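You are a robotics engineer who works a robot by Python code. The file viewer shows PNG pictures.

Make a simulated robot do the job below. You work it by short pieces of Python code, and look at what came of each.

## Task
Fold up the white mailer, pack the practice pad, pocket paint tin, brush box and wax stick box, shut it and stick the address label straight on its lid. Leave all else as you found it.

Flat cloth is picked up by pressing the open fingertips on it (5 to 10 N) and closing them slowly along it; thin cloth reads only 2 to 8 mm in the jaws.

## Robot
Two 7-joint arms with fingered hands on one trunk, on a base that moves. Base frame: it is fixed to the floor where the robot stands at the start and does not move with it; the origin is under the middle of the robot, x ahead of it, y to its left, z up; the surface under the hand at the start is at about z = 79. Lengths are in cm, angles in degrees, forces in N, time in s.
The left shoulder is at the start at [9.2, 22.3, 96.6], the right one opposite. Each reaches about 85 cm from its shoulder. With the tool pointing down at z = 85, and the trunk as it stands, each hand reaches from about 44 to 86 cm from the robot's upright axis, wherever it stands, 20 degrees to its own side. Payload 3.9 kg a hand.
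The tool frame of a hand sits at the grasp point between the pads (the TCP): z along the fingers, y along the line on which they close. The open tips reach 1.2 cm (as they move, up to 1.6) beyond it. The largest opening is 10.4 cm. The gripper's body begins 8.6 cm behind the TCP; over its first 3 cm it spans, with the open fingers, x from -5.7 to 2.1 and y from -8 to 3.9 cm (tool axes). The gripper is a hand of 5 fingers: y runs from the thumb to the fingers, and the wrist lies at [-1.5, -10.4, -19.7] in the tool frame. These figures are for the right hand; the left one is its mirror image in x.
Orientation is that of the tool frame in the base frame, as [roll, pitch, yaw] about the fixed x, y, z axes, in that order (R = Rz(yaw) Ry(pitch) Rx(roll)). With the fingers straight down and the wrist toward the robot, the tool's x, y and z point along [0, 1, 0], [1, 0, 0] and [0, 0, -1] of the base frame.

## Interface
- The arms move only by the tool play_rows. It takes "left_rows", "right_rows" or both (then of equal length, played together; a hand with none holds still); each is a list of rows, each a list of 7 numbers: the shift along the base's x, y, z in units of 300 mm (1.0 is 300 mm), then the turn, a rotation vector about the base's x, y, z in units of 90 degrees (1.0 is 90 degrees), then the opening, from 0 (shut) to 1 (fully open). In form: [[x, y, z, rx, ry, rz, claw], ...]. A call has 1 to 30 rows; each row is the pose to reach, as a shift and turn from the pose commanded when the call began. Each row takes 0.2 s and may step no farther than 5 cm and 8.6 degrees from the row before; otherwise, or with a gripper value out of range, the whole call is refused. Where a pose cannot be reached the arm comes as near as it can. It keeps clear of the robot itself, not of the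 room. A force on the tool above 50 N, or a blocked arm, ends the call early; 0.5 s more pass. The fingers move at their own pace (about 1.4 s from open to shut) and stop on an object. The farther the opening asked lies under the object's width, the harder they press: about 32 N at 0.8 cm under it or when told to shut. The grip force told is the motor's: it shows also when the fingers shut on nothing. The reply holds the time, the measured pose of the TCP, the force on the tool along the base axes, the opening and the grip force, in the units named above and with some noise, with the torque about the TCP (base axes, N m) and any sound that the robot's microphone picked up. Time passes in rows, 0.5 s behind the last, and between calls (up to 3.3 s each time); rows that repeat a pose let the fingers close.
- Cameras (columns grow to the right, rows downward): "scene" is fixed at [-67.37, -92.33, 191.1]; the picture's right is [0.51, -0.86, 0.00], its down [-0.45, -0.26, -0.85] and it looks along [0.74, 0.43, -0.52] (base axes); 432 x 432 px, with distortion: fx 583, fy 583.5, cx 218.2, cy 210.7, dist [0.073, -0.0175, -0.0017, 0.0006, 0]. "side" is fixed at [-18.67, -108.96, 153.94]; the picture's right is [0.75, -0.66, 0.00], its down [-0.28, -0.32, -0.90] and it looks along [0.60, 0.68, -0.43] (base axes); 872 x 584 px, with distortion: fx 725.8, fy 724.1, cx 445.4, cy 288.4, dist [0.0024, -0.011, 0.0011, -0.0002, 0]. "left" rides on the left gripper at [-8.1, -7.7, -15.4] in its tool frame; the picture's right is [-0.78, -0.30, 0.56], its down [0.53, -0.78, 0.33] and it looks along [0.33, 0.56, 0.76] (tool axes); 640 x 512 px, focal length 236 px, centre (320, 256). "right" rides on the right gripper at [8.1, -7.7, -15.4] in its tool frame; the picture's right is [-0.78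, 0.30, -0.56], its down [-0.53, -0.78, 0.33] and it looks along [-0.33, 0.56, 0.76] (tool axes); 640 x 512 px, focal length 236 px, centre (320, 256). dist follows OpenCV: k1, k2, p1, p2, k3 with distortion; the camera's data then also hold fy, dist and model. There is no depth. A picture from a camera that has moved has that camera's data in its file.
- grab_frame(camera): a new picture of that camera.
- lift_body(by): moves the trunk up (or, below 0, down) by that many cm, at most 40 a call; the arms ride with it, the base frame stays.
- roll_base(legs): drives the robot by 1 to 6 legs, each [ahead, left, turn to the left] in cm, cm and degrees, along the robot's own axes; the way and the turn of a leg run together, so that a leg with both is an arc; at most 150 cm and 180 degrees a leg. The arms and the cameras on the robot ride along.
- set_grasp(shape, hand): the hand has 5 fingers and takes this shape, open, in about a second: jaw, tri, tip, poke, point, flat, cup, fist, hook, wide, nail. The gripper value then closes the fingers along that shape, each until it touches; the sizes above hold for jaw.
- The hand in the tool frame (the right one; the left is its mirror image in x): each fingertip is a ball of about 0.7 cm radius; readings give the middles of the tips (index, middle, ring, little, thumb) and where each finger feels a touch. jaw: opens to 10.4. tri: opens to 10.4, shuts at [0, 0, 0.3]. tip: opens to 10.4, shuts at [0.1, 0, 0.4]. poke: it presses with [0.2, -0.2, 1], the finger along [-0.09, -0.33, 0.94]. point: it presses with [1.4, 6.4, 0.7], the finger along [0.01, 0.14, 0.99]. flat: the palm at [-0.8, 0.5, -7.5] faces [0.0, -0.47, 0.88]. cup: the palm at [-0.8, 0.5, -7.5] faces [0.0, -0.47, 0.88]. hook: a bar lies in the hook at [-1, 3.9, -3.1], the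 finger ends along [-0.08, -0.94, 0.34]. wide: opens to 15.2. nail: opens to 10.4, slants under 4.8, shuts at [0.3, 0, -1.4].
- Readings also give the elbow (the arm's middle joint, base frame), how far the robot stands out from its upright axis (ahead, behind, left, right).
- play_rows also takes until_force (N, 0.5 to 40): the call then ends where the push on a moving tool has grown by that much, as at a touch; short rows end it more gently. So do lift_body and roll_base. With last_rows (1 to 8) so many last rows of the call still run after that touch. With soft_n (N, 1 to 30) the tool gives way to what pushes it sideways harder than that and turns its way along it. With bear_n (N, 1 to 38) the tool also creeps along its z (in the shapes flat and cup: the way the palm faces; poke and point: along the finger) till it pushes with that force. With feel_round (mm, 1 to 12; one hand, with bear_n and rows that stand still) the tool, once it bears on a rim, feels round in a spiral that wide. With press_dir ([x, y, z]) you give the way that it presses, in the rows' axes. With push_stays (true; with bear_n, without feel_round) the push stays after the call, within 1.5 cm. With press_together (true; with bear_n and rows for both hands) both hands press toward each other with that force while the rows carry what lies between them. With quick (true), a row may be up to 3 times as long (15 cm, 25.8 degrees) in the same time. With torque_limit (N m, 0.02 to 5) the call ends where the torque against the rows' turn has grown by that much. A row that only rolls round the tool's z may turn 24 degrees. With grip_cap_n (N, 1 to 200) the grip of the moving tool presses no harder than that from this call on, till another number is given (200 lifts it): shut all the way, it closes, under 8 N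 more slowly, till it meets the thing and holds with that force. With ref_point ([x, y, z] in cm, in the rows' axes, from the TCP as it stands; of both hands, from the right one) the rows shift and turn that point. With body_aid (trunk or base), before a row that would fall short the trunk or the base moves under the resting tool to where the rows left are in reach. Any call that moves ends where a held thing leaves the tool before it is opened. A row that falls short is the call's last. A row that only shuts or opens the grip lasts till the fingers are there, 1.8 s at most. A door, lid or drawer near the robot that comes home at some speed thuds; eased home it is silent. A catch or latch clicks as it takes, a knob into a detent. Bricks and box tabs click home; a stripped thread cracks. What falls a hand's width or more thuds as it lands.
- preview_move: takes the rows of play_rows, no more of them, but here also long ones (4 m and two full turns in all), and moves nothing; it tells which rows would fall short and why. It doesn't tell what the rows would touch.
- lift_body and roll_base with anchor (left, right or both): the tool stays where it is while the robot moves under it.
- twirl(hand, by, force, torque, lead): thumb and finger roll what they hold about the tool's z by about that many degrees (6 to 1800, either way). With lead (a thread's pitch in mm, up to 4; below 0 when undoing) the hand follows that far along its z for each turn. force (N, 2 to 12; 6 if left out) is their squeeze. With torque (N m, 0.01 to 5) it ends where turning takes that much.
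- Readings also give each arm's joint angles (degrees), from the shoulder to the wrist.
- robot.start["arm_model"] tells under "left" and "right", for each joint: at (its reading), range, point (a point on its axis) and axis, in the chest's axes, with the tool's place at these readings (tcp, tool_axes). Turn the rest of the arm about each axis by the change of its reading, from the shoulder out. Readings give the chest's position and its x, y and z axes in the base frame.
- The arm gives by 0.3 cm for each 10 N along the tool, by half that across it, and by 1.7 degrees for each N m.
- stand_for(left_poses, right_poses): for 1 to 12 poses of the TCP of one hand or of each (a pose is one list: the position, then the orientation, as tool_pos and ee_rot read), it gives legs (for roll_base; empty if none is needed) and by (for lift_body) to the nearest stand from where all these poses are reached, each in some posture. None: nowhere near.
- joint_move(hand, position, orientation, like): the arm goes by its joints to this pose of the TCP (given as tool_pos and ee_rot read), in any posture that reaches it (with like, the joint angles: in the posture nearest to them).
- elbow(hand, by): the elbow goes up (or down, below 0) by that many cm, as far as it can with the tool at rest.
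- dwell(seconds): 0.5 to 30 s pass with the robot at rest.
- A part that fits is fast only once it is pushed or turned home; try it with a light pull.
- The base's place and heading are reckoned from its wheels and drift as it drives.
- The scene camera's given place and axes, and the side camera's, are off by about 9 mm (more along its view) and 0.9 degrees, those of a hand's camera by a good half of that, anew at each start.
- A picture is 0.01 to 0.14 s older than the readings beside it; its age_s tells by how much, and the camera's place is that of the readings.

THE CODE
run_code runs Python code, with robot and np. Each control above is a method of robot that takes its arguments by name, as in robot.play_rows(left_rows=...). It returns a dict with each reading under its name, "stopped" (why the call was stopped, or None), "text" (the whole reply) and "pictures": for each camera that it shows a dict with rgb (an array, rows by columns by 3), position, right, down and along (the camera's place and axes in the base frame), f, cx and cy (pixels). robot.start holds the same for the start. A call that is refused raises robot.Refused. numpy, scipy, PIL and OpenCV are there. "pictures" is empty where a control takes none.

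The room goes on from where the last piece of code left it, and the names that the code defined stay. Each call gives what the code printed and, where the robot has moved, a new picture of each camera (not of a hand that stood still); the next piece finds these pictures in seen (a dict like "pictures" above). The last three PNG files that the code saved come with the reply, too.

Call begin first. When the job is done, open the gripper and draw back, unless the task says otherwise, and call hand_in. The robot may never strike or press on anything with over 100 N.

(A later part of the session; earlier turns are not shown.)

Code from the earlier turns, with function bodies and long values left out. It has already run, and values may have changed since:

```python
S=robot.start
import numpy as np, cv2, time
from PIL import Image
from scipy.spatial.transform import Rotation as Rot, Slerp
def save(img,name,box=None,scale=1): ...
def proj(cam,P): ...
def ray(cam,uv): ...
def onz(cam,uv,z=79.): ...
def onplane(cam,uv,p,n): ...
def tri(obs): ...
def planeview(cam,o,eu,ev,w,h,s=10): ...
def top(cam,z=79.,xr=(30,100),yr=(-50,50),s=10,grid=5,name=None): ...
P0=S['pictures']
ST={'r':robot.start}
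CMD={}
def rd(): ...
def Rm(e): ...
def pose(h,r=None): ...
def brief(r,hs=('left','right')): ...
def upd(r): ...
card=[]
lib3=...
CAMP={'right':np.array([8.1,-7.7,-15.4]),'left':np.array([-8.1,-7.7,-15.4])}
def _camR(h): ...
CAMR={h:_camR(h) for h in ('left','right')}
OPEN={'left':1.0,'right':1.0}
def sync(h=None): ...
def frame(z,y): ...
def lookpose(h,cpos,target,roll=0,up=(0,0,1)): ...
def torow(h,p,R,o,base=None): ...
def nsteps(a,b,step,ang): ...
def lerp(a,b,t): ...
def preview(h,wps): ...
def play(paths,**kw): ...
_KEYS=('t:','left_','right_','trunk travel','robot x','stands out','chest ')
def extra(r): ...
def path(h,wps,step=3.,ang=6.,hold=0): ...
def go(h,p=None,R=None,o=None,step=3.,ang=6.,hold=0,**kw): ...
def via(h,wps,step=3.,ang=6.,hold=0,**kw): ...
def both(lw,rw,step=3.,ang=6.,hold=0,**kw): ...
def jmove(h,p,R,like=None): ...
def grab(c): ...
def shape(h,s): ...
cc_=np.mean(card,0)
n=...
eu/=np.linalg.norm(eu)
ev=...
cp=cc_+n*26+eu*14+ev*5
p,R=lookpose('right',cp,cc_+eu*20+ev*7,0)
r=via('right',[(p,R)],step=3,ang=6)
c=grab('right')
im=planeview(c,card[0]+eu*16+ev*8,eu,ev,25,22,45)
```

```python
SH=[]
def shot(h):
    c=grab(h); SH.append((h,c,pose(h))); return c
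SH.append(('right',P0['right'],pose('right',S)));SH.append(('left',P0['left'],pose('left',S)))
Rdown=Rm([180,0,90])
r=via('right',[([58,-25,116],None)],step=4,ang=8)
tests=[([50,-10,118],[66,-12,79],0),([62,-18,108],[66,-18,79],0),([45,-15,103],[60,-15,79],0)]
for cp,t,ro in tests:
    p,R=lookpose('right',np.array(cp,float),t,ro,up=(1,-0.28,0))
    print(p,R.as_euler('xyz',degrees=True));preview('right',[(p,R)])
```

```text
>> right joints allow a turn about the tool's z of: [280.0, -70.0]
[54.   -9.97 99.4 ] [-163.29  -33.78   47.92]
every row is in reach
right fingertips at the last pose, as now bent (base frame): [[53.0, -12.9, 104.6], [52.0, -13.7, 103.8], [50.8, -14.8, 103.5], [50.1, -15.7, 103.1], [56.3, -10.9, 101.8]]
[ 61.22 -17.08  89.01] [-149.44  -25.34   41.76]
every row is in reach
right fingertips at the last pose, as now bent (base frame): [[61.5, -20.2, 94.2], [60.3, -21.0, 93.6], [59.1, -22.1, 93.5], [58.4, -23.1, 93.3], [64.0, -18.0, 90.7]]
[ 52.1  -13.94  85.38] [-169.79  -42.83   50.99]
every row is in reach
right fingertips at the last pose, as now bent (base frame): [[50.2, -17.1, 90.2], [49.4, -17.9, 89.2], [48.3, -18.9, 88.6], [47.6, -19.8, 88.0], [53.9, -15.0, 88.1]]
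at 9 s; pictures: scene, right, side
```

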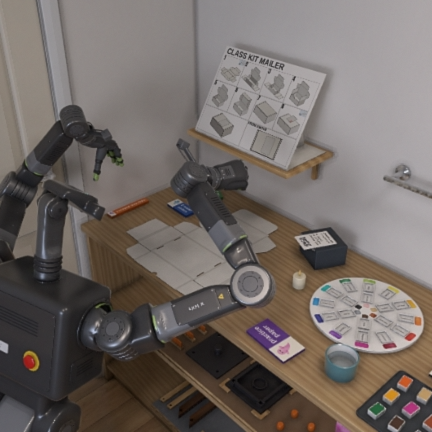

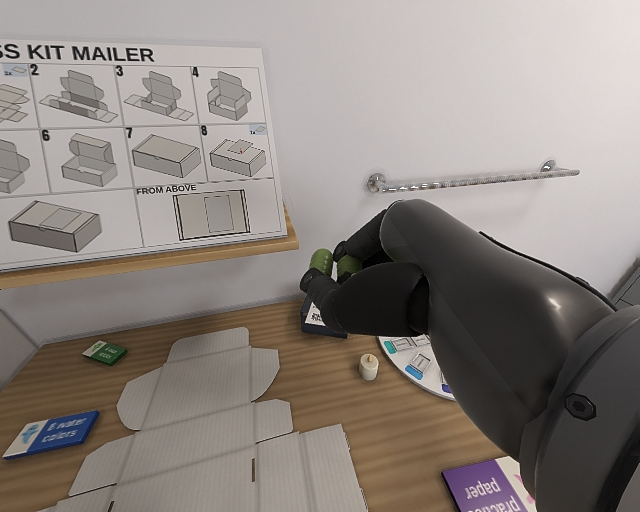

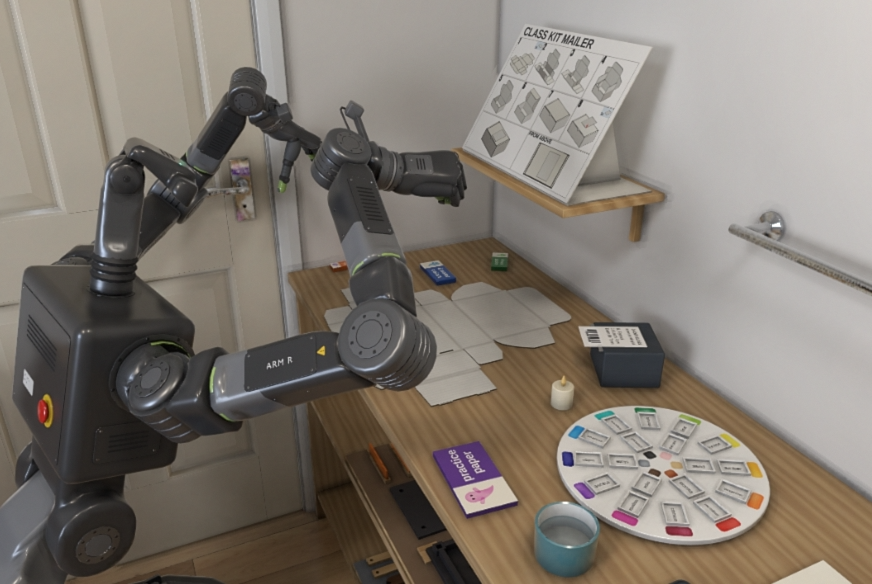

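```python
shot('right')
tests=[([50,-14,118],[62,-22,79],0),([62,-16,110],[66,-24,79],0),([50,-25,106],[58,-28,79],0)]
ims=[]
for cp,t,ro in tests:
    p,R=lookpose('right',np.array(cp,float),t,ro,up=(1,-0.28,0))
    r=go('right',p,R,step=4,ang=8,hold=2);brief(r,['right']);ims.append(shot('right'))
for c,nm in zip(ims,'abc'): save(c,nm+'.png',scale=1.6)
```

```text
>> right joints allow a turn about the tool's z of: [260.0, -80.0]
right p [52.16, -16.79, 99.43] e [-165.3, -23.6, 48.9] F [-0.3, 0.1, 0.4] w 0.0 g 0.1 j [129.0, 49.2, -73.4, 110.7, -92.3, 99.1, -73.5]
  >> right joints allow a turn about the tool's z of: [80.0, -70.0]
right p [61.09, -19.86, 91.57] e [-160.2, -14.8, 45.8] F [0.0, 0.5, 0.5] w 0.0 g 0.0 j [121.3, 43.6, -81.1, 91.0, -97.1, 94.5, -87.3]
  >> right joints allow a turn about the tool's z of: [290.0, -60.0]
right p [52.02, -26.19, 87.19] e [-161.3, -27.2, 47.0] F [0.2, 0.3, 0.6] w 0.0 g 0.0 j [112.8, 72.1, -76.7, 120.2, -98.7, 79.6, -83.6]
at 15 s; pictures: scene, right, side, a.png, b.png, c.png
```

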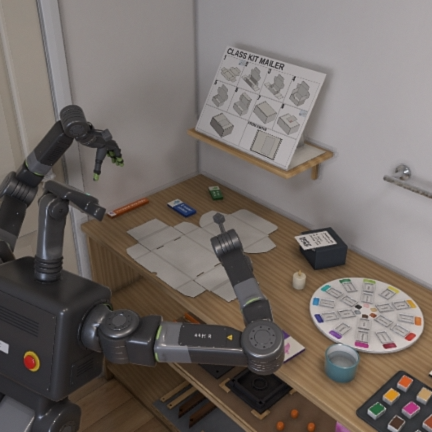

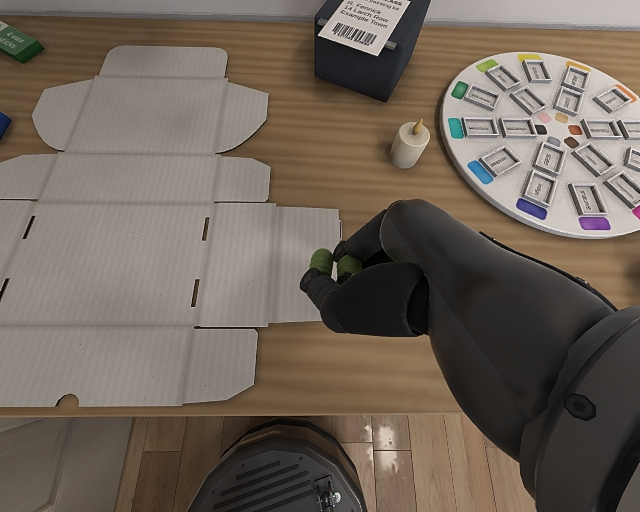

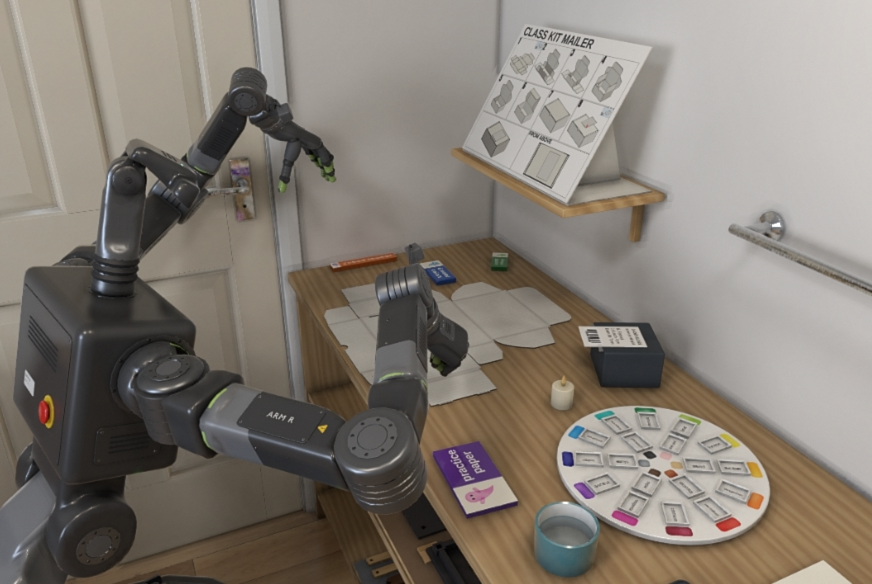

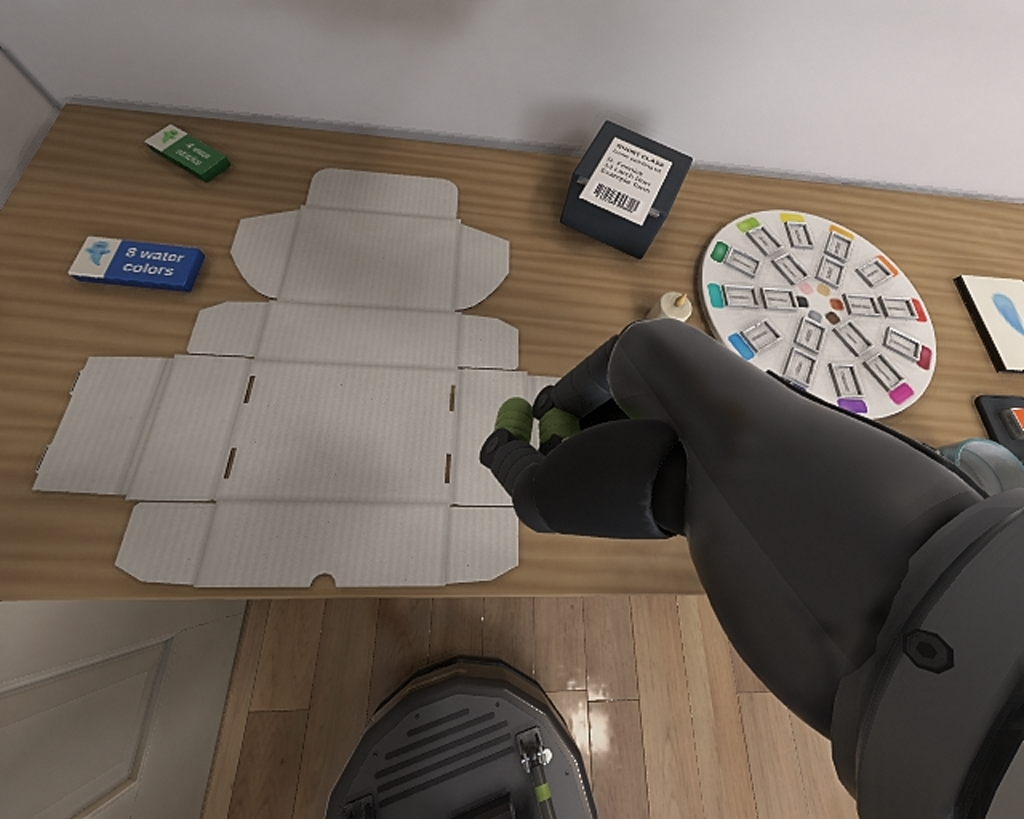

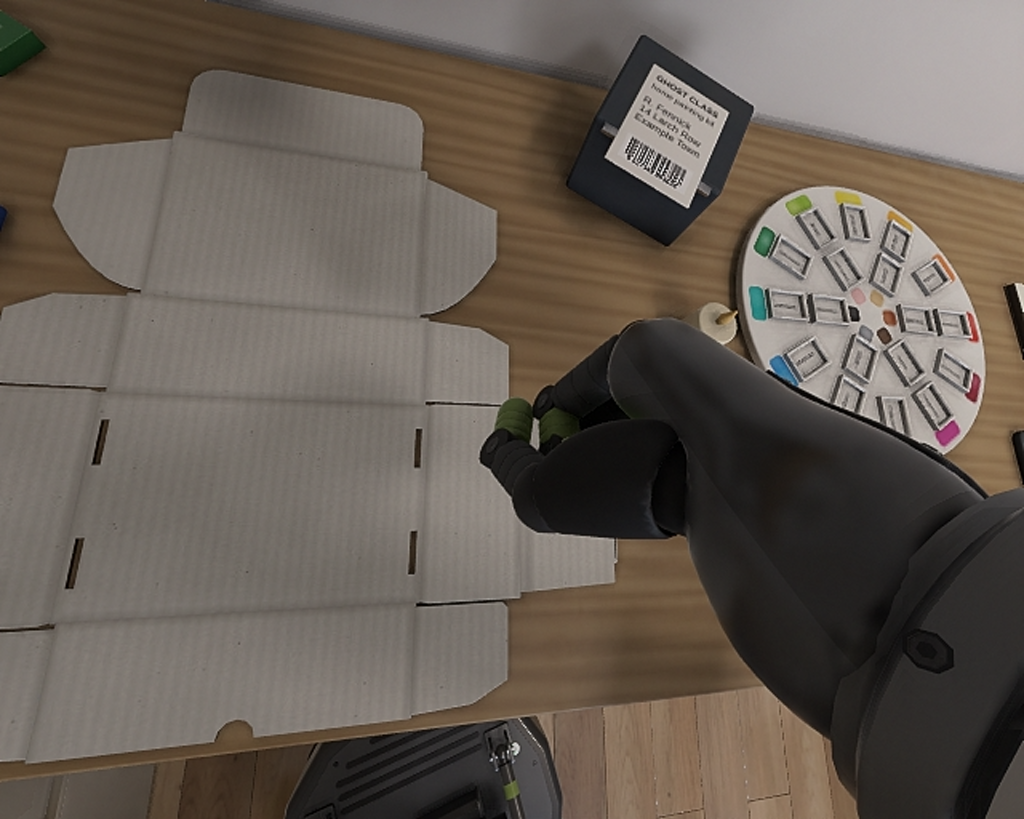

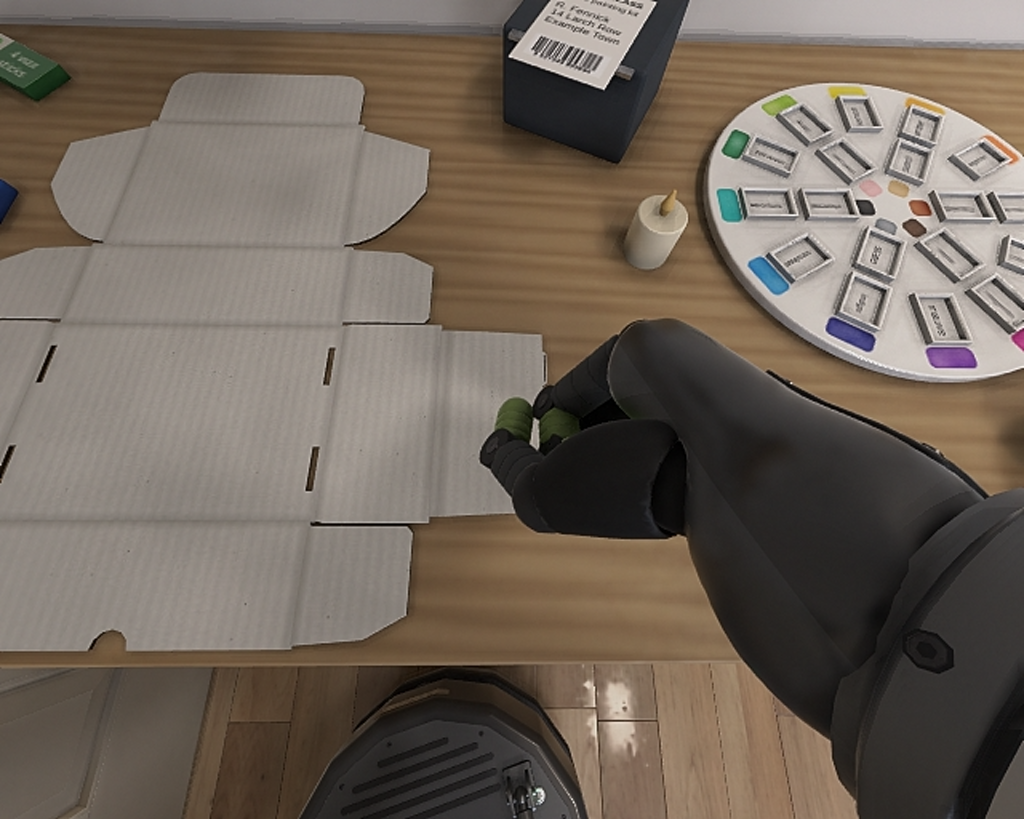

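```python
lib4 = r'''
from scipy.optimize import least_squares
AM=robot.start['arm_model']
def chest(r=None):
    r=r or ST['r']; return np.array(r['chest position'],float),np.array(r['chest axes'],float).T
def _rod(a,t):
    K=np.array([[0,-a[2],a[1]],[a[2],0,-a[0]],[-a[1],a[0],0]]);return np.eye(3)+np.sin(t)*K+(1-np.cos(t))*K@K
def fk(h,q,ch=None):
    m=AM[h];c,C=ch or chest()
    R=np.eye(3);t=np.zeros(3);pts=[];axs=[]
    for i in range(7):
        a=np.array(m['axis'][i]);a=a/np.linalg.norm(a);p=np.array(m['point'][i])
        pts.append(R@p+t);axs.append(R@a)
        Ri=_rod(a,np.radians(q[i]-m['at'][i]));t=t+R@(p-Ri@p);R=R@Ri
    tcp=R@np.array(m['tcp'])+t;T=R@np.array(m['tool_axes']).T
    return c+C@tcp,C@T,np.array(pts)@C.T+c,np.array(axs)@C.T
def ik(h,p,R,q0,ch=None,it=60,w0=0.0):
    rg=np.array(AM[h]['range']);q=np.clip(np.array(q0,float),rg[:,0],rg[:,1]);Rt=R.as_matrix()
    for k in range(it):
        t,T,P,A=fk(h,q,ch)
        e=np.r_[np.asarray(p)-t,20*Rot.from_matrix(Rt@T.T).as_rotvec()]
        if np.linalg.norm(e)<0.03:break
        J=np.r_[np.cross(A,t-P).T,20*A.T]
        act=np.ones(7,bool)
        for _ in range(3):
            Ja=J*act;dq=np.degrees(Ja.T@np.linalg.solve(Ja@Ja.T+4*np.eye(6),e))
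            bad=((q<=rg[:,0]+1e-6)&(dq<0))|((q>=rg[:,1]-1e-6)&(dq>0))
            if not bad.any():break
            act&=~bad
        m=np.abs(dq).max()
        if m>15:dq*=15/m
        q=np.clip(q+dq,rg[:,0],rg[:,1])
    return q,np.linalg.norm(e),P
def iks(h,p,R,ch=None,n=30,seed=0):
    rg=np.array(AM[h]['range']);rs=np.random.RandomState(seed);out=[]
    for k in range(n):
        q0=rg[:,0]+(rg[:,1]-rg[:,0])*(0.15+0.7*rs.rand(7))
        q,e,P=ik(h,p,R,q0,ch)
        if e<0.1: out.append((min((q-rg[:,0]).min(),(rg[:,1]-q).min()),q,P[3],P[5]))
    return sorted(out,key=lambda x:-x[0])
'''
open('lib4.py','w').write(lib4); exec(lib4)
r=go('right',CMD['right'][0]+[3,4,12],step=4);brief(r)
for h in ('left','right'):
    t,T,P,A=fk(h,r[h+'_joint angles']);print(t,r[h+'_tool_pos'],Rot.from_matrix(T).as_euler('xyz',degrees=True),r[h+'_ee_rot'],P[3],r[h+'_elbow'],P[5],P[6])
r=upd(robot.lift_body(by=12));sync();print(r['text'])
```

```text
>> right joints allow a turn about the tool's z of: [110.0, -70.0]
left p [57.13, 19.58, 107.52] e [180.0, 0.1, 90.0] F [-0.1, -0.4, 0.1] w 10.35 g 0.1 j [121.1, 32.1, -48.8, 87.2, 67.0, -115.7, 42.6]
right p [55.18, -22.32, 99.12] e [-161.2, -26.8, 46.9] F [0.2, 0.0, 0.6] w 0.0 g 0.1 j [125.8, 56.3, -72.5, 104.4, -91.4, 93.9, -83.9]
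[ 56.89  19.6  107.74] [57.13, 19.58, 107.52] [179.92  -0.03  89.95] [180.0, 0.1, 90.0] [ 36.72  38.45 104.56] [36.69, 38.35, 104.51] [ 46.41  21.11 127.44] [ 49.73  21.11 123.05]
[ 54.79 -22.23  99.42] [55.18, -22.32, 99.12] [-161.38  -27.06   47.04] [-161.2, -26.8, 46.9] [ 27.86 -48.49 103.26] [27.75, -48.62, 103.12] [ 44.41 -28.09 118.35] [ 47.3  -27.53 113.7 ]
t: 18.5
left_tool_pos: [57.26, 19.43, 119.48]
left_ee_rot: [179.9, 0.1, 89.8]
left_force: [0.9, -0.3, -0.1]
left_torque: [-0.04, -0.02, 0.0]
left_width: 10.35
left_gripper_force: 0.0
left_shape: jaw
left_fingertips: [[-0.65, 5.86, 0.27], [1.08, 5.83, 0.37], [2.78, 5.97, 0.01], [4.26, 5.73, -1.95], [0.02, -5.88, 0.17]]
left_joint angles: [102.8, 24.4, -39.8, 77.9, 51.9, -114.7, 32.2]
left_elbow: [33.88, 34.84, 114.93]
right_tool_pos: [55.29, -22.27, 111.2]
right_ee_rot: [-161.3, -26.8, 47.1]
right_force: [0.5, 0.3, -0.3]
right_torque: [0.02, 0.01, 0.0]
right_width: 0.0
right_gripper_force: 0.0
right_shape: fist
right_fingertips: [[0.5, -0.51, -5.79], [-0.95, -0.8, -5.83], [-2.49, -0.98, -6.31], [-3.7, -0.96, -6.64], [1.95, 1.82, -1.9]]
right_joint angles: [102.8, 49.1, -61.8, 94.8, -101.1, 95.9, -90.2]
right_elbow: [26.52, -46.05, 113.86]
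trunk travel left (down, up): [-22.4, 16.7]
robot x, y, heading: [0.0, 0.17, -0.1]
stands out: [65.0, 40.5, 42.6, 53.8]
chest position: [0.26, -0.04, 110.5]
chest axes: [[0.9942, 0.0001, -0.1076], [0.0, 1.0, 0.0005], [0.1076, -0.0005, 0.9942]]
at 18 s; pictures: scene, right, left, side
```

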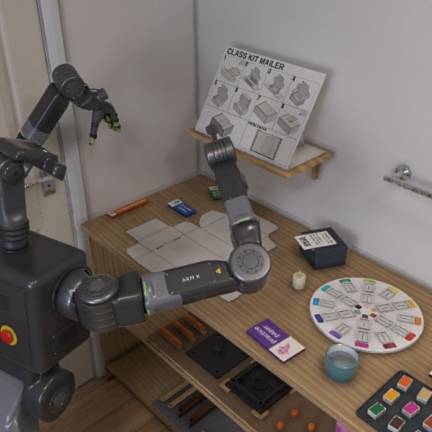

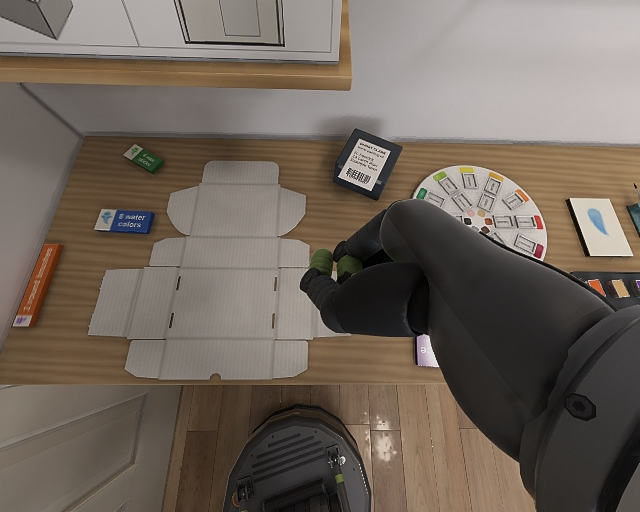

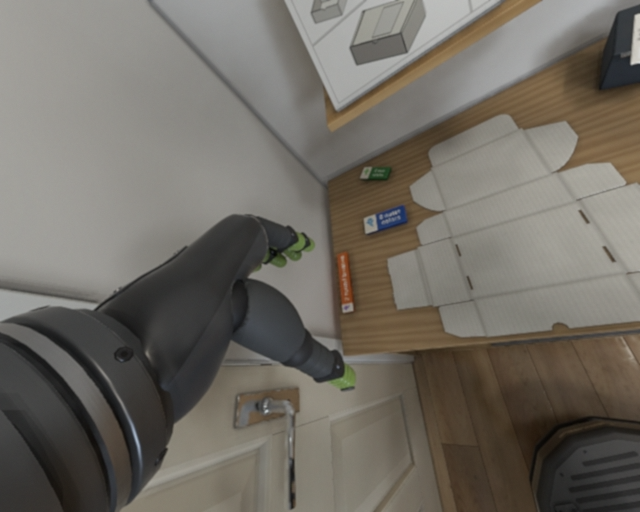

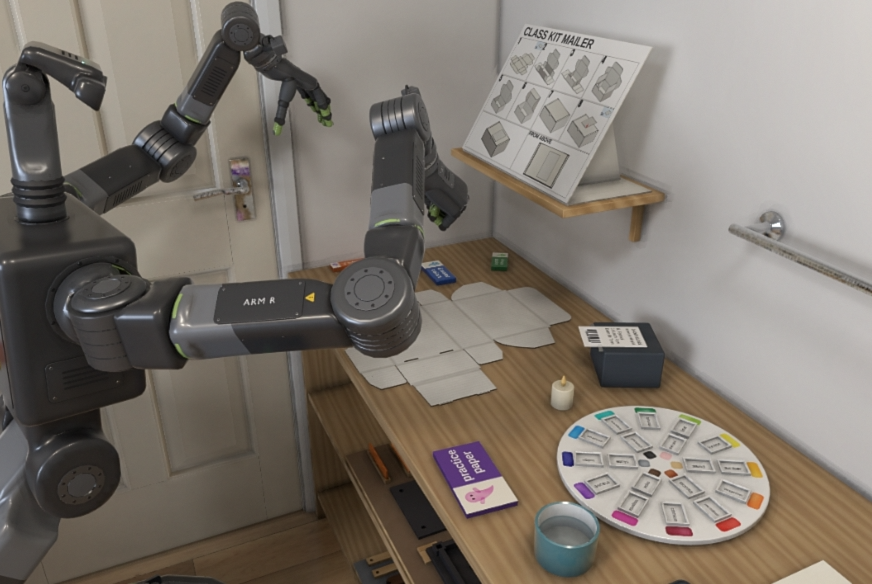

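```python
shot('right');shot('left')
for p,e in [([60,-14,96],[180,0,90]),([62,-12,92],[165,0,100]),([58,-14,95],[180,15,70])]:
    r=go('right',p,Rm(e),step=4,ang=8,hold=2);brief(r,['right']);shot('right')
r=go('right',[50,-28,104],Rm([180,0,80]),step=4,ang=8,hold=2);shot('right')
for p,e in [([60,14,102],[180,0,90]),([62,6,93],[170,0,75]),([57,8,96],[-165,20,110])]:
    r=go('left',p,Rm(e),step=4,ang=8,hold=2);brief(r,['left']);shot('left')
print(len(SH))
def sheet(idx,name,sc=0.8):
    ims=[cv2.resize(SH[i][1]['rgb'],None,fx=sc,fy=sc) for i in idx]
    Image.fromarray(np.vstack([np.hstack(ims[:2]),np.hstack(ims[2:4])])).save(name)
sheet([8,9,10,11],'a.png');sheet([7,12,13,14],'b.png')
```

```text
>> right joints allow a turn about the tool's z of: [120.0, -30.0]
right p [59.76, -13.95, 96.13] e [179.9, -0.5, 90.2] F [-0.3, 0.3, 1.2] w 0.0 g 0.1 j [94.6, 35.8, -77.6, 94.3, -121.4, 80.9, -122.3]
  >> right joints allow a turn about the tool's z of: [160.0, -30.0]
right p [61.68, -11.85, 92.1] e [164.9, -0.3, 99.9] F [0.0, -0.6, 0.5] w 0.0 g 0.1 j [86.7, 39.2, -80.3, 101.0, -139.5, 63.7, -120.1]
  >> right joints allow a turn about the tool's z of: [80.0, -60.0]
right p [57.77, -13.98, 95.08] e [-179.9, 14.5, 70.2] F [0.4, -0.2, -0.9] w 0.0 g 0.0 j [96.9, 23.8, -83.7, 89.4, -128.5, 103.9, -106.7]
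  >> right joints allow a turn about the tool's z of: [150.0, -40.0]
  >> left joints allow a turn about the tool's z of: [110.0, -110.0]
left p [59.8, 14.24, 102.17] e [180.0, -0.1, 89.9] F [0.4, 0.3, -0.8] w 10.35 g 0.0 j [87.1, 28.8, -55.1, 90.6, 50.7, -97.0, 46.7]
  >> left joints allow a turn about the tool's z of: [110.0, -130.0]
left p [61.81, 6.23, 93.21] e [170.2, -0.2, 75.4] F [0.5, 0.1, 0.1] w 10.35 g 0.0 j [76.1, 25.6, -60.9, 93.2, 39.8, -75.8, 43.3]
  >> left joints allow a turn about the tool's z of: [140.0, -100.0]
left p [56.73, 8.17, 96.2] e [-164.8, 19.8, 110.1] F [0.7, 0.3, 0.9] w 10.35 g 0.1 j [74.6, 25.5, -47.4, 93.8, 53.3, -97.5, 73.3]
15
at 31 s; pictures: scene, right, left, side, a.png, b.png
```

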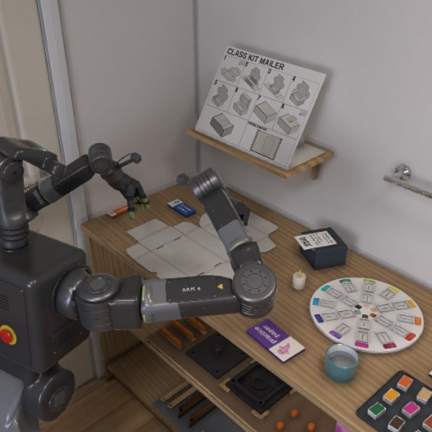

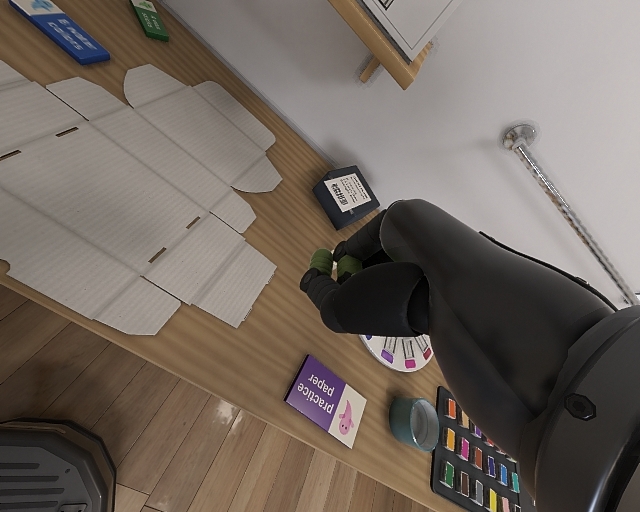

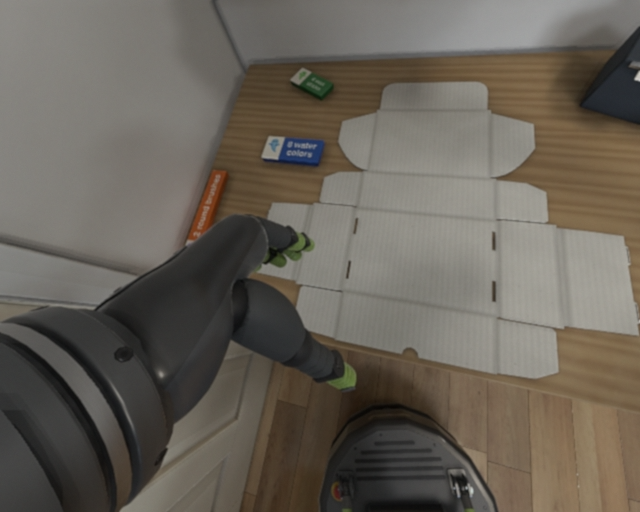

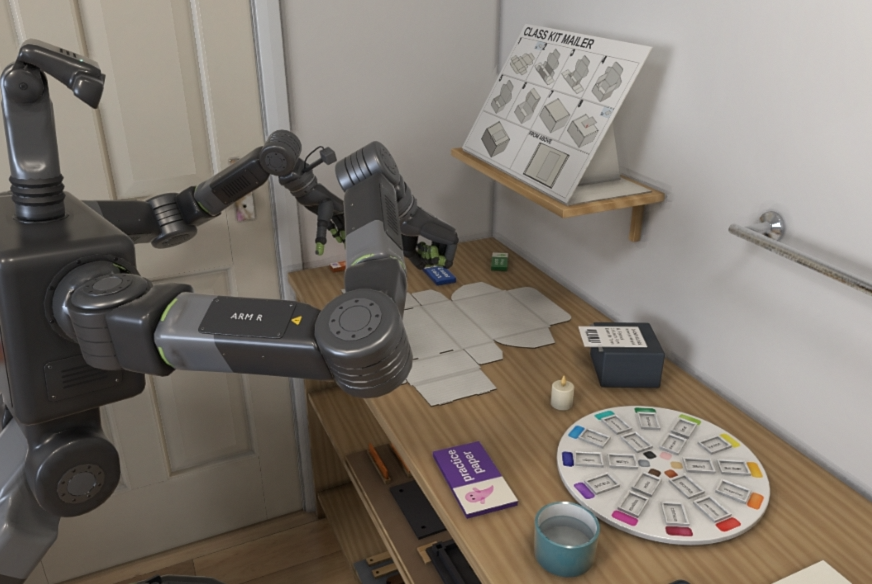

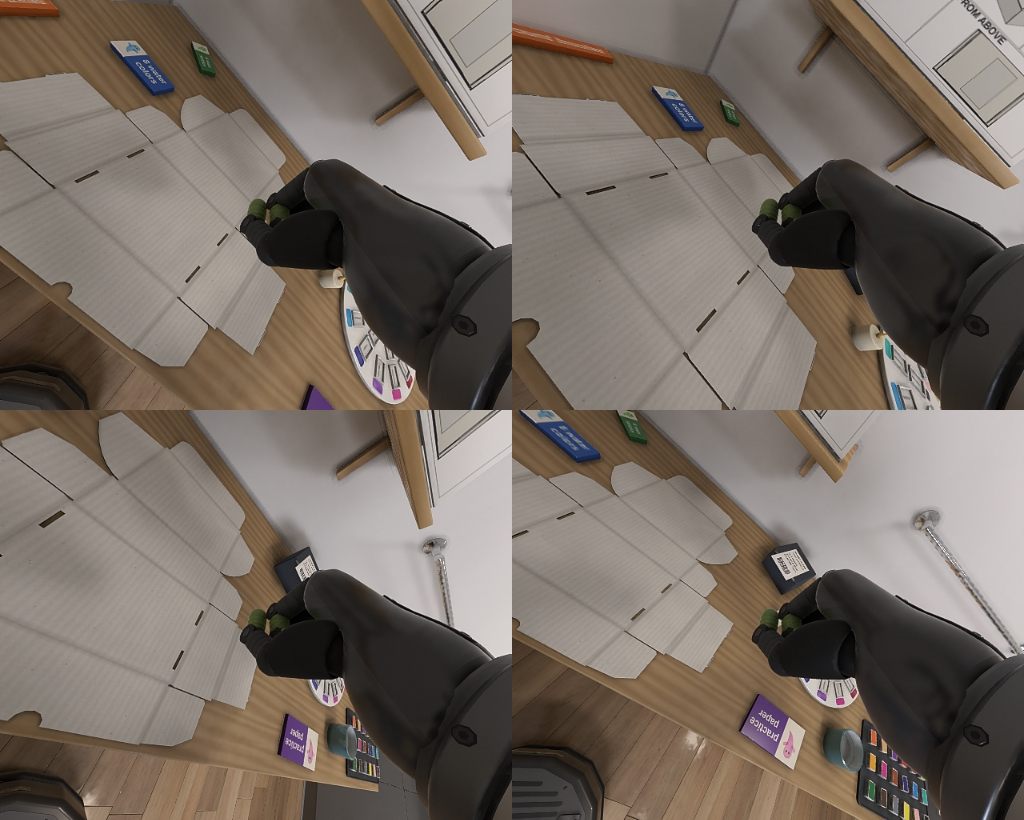

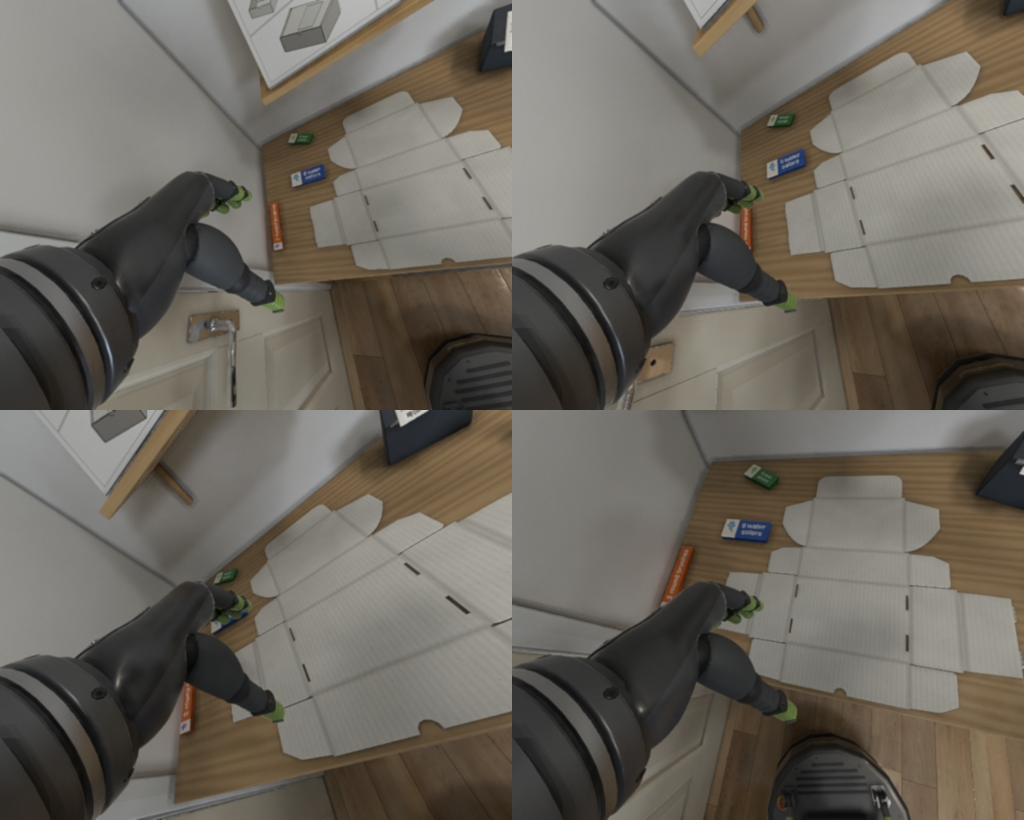

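```python
XR=(38,106);YR=(-40,30);s=12
def gray(im):
    im=im.astype(np.float32); return im[...,2]  # blue channel separates card from wood
ref=top(SH[3][1],xr=XR,yr=YR,s=s,grid=0)
ref2=top(SH[14][1],xr=XR,yr=YR,s=s,grid=0)
g=cv2.GaussianBlur(gray(ref),(0,0),1.5)
pts=cv2.goodFeaturesToTrack(g,80,0.03,25,blockSize=11)[:,0]
vis=ref.copy()
for i,p in enumerate(pts): cv2.circle(vis,tuple(p.astype(int)),4,(255,0,0),1);cv2.putText(vis,str(i),tuple(p.astype(int)+4),0,.45,(255,0,0),1)
save(vis,'a.png')
```

```text
at 31 s; pictures: a.png
```

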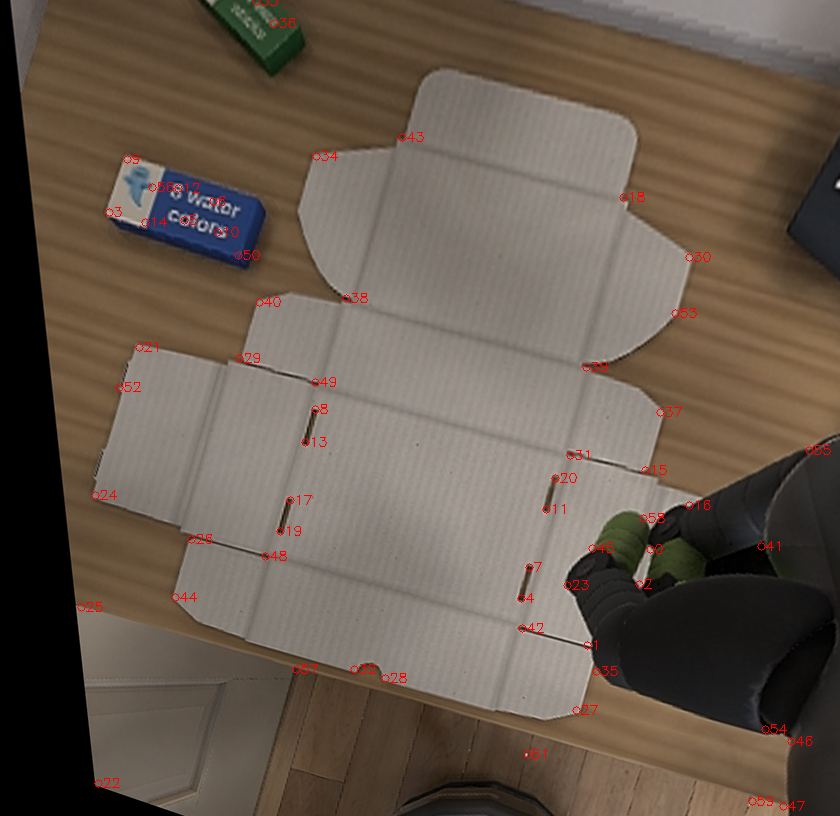

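```python
sel=[43,18,34,30,38,36,40,37,29,49,31,21,24,8,13,17,19,20,11,7,4,48,42,26,44,27,28]
F=np.array([[XR[1]-pts[i][1]/s,YR[1]-pts[i][0]/s] for i in sel])
views=[(h,c,ps) for h,c,ps in SH]+[('side',seen['side'],None),('side',P0['side'],None),('scene',seen['scene'],None),('scene',P0['scene'],None)]
def patch(cam,xy,half,z=79.2,s=12):
    return cv2.GaussianBlur(gray(planeview(cam,[xy[0]+half,xy[1]+half,z],[0,-1,0],[-1,0,0],2*half,2*half,s)),(0,0),1.2)
obs=[]
for j,f in enumerate(F):
    T=patch(SH[3][1],f,2.0)
    for i,(h,c,ps) in enumerate(views):
        uv=proj(c,[f[0],f[1],79.2]);H,W=c['rgb'].shape[:2]
        if not(15<uv[0]<W-15 and 15<uv[1]<H-15):continue
        hh=4.0 if ps is not None else 5.5
        I=patch(c,f,hh)
        m=cv2.matchTemplate(I,T,cv2.TM_CCOEFF_NORMED);_,mx,_,l=cv2.minMaxLoc(m)
        if mx<0.85 or min(l)==0 or max(l)==m.shape[0]-1:continue
        sx=0.5*(m[l[1],l[0]-1]-m[l[1],l[0]+1])/(m[l[1],l[0]-1]-2*mx+m[l[1],l[0]+1]);sy=0.5*(m[l[1]-1,l[0]]-m[l[1]+1,l[0]])/(m[l[1]-1,l[0]]-2*mx+m[l[1]+1,l[0]])
        dx=(l[0]+sx)/12-(hh-2);dy=(l[1]+sy)/12-(hh-2)
        obs.append((i,j,proj(c,[f[0]-dy,f[1]-dx,79.2])))
print(len(obs),np.bincount([o[0] for o in obs]))
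def corr(c,d):
    M=np.stack([c['right'],c['down'],c['along']],1)
    M2=M@Rot.from_rotvec(d[3:6],degrees=True).as_matrix()
    o=dict(c);o['position']=np.asarray(c['position'])+M@d[:3];o['right'],o['down'],o['along']=M2.T;return o
names=['right','left','side','scene']
def res(x):
    z=x[24];Fp=x[25:].reshape(-1,2);cs=[corr(c,x[6*names.index(h):6*names.index(h)+6]) for h,c,ps in views]
    r=[proj(cs[i],[*Fp[j],z])-uv for i,j,uv in obs]
    return np.r_[np.concatenate(r),x[:12]/0.5*0.7,x[12:24]/0.9*0.7]
sol=least_squares(res,np.r_[np.zeros(24),79.2,F.ravel()],loss='soft_l1',f_scale=0.7)
print(sol.x[:24].reshape(4,6),sol.x[24]);e=res(sol.x)[:-24].reshape(-1,2);print(np.median(np.linalg.norm(e,axis=1)))
for i in range(len(views)):
    k=[n for n,o in enumerate(obs) if o[0]==i]
    if k:print(i,views[i][0],len(k),np.median(e[k],0),np.median(np.linalg.norm(e[k],axis=1)).round(2))
```

```text
371 [24 21 12 27 20 18 27 22 21 20 17 19 22 22 26 12 14 13 14]
[[ 0.05  0.37  0.97  0.32 -0.25  0.93]
 [ 0.28  0.05 -0.73  0.07  0.16 -0.59]
 [-0.2   0.48  0.14 -0.3   0.43 -0.07]
 [ 0.25 -0.05 -0.09  0.45  0.25 -0.14]] 79.1405211883176
0.470314217498902
0 right 24 [-0.1 -0.1] 0.3
1 left 21 [ 0.27 -0.05] 0.39
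2 right 12 [ 0.14 -0.98] 1.0
3 right 27 [ 0.14 -0.02] 0.26
4 right 20 [0.21 0.39] 0.45
5 right 18 [-0.29 -0.65] 0.96
6 right 27 [-0.24  0.52] 0.65
7 left 22 [ 0.04 -0.26] 0.34
8 right 21 [0.44 0.23] 0.72
9 right 20 [-0.14  0.26] 0.52
10 right 17 [-1.01 -0.18] 1.04
11 right 19 [0.68 0.05] 0.69
12 left 22 [-0.13  0.6 ] 0.63
13 left 22 [ 0.31 -0.41] 0.54
14 left 26 [-0.57  0.12] 0.58
15 side 12 [ 0.01 -0.06] 0.14
16 side 14 [-0.   -0.01] 0.18
17 scene 13 [-0.05 -0.04] 0.17
18 scene 14 [-0.01  0.01] 0.13
at 31 s; pictures: none, as the robot has not moved
```

```python
CAL={n:sol.x[6*i:6*i+6].copy() for i,n in enumerate(names)}
def cam(n,c=None): return corr(c if c is not None else grab(n),CAL[n])
Fp=sol.x[25:].reshape(-1,2);D=dict(zip(sel,Fp))
sl=np.array([D[i] for i in (8,13,17,19)]).mean(0);sr=np.array([D[i] for i in (20,11,7,4)]).mean(0)
ctr=(sl+sr)/2;v=(sl-sr)/np.linalg.norm(sl-sr);th=np.degrees(np.arctan2(-v[0],v[1]));print(ctr,np.linalg.norm(sl-sr),th)
BX={'o':np.array([*ctr,79.0]),'th':th}
def Rb(B=None): return Rot.from_euler('z',(B or BX)['th'],degrees=True)
def W(p,B=None): B=B or BX; return B['o']+Rb(B).apply(p)
def L(p,B=None): B=B or BX; return Rb(B).inv().apply(np.asarray(p,float)-B['o'])
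def btop(c,z=0.15,xr=(-18,42),yr=(-32,32),s=16,grid=2,name=None,B=None,lab=2):
    R=Rb(B);im=planeview(c,W([xr[1],yr[1],z],B),R.apply([0,-1,0]),R.apply([-1,0,0]),yr[1]-yr[0],xr[1]-xr[0],s)
    if grid:
        ov=im.copy();xs=np.arange(np.ceil(xr[0]/grid)*grid,xr[1]+.01,grid);ys=np.arange(np.ceil(yr[0]/grid)*grid,yr[1]+.01,grid)
        for x in xs: r=int(round((xr[1]-x)*s));cv2.line(ov,(0,r),(im.shape[1],r),(0,255,255),1)
        for y in ys: c_=int(round((yr[1]-y)*s));cv2.line(ov,(c_,0),(c_,im.shape[0]),(0,255,255),1)
        im=cv2.addWeighted(ov,.2,im,.8,0)
        for x in xs: cv2.putText(im,'%g'%x,(2,int(round((xr[1]-x)*s))-2),0,.4,(255,0,0),1)
        for y in ys: cv2.putText(im,'%g'%y,(int(round((yr[1]-y)*s))+2,12),0,.4,(255,0,0),1)
    if name: Image.fromarray(im).save(name)
    return im
B0=dict(BX)
btop(cam('right',SH[3][1]),name='a.png',s=20);btop(cam('right',SH[8][1]),name='b.png',s=40,xr=(-16,16),yr=(-30,0),grid=1)
btop(cam('right',SH[6][1]),name='c.png',s=10,xr=(-25,50),yr=(-70,50),grid=5,z=0)
print('robot in box frame',L([0,0,79]))
```

```text
[64.11 -5.05] 20.483765661184563 -16.71613144286738
robot in box frame [-62.85 -13.61   0.  ]
at 31 s; pictures: a.png, b.png, c.png
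```

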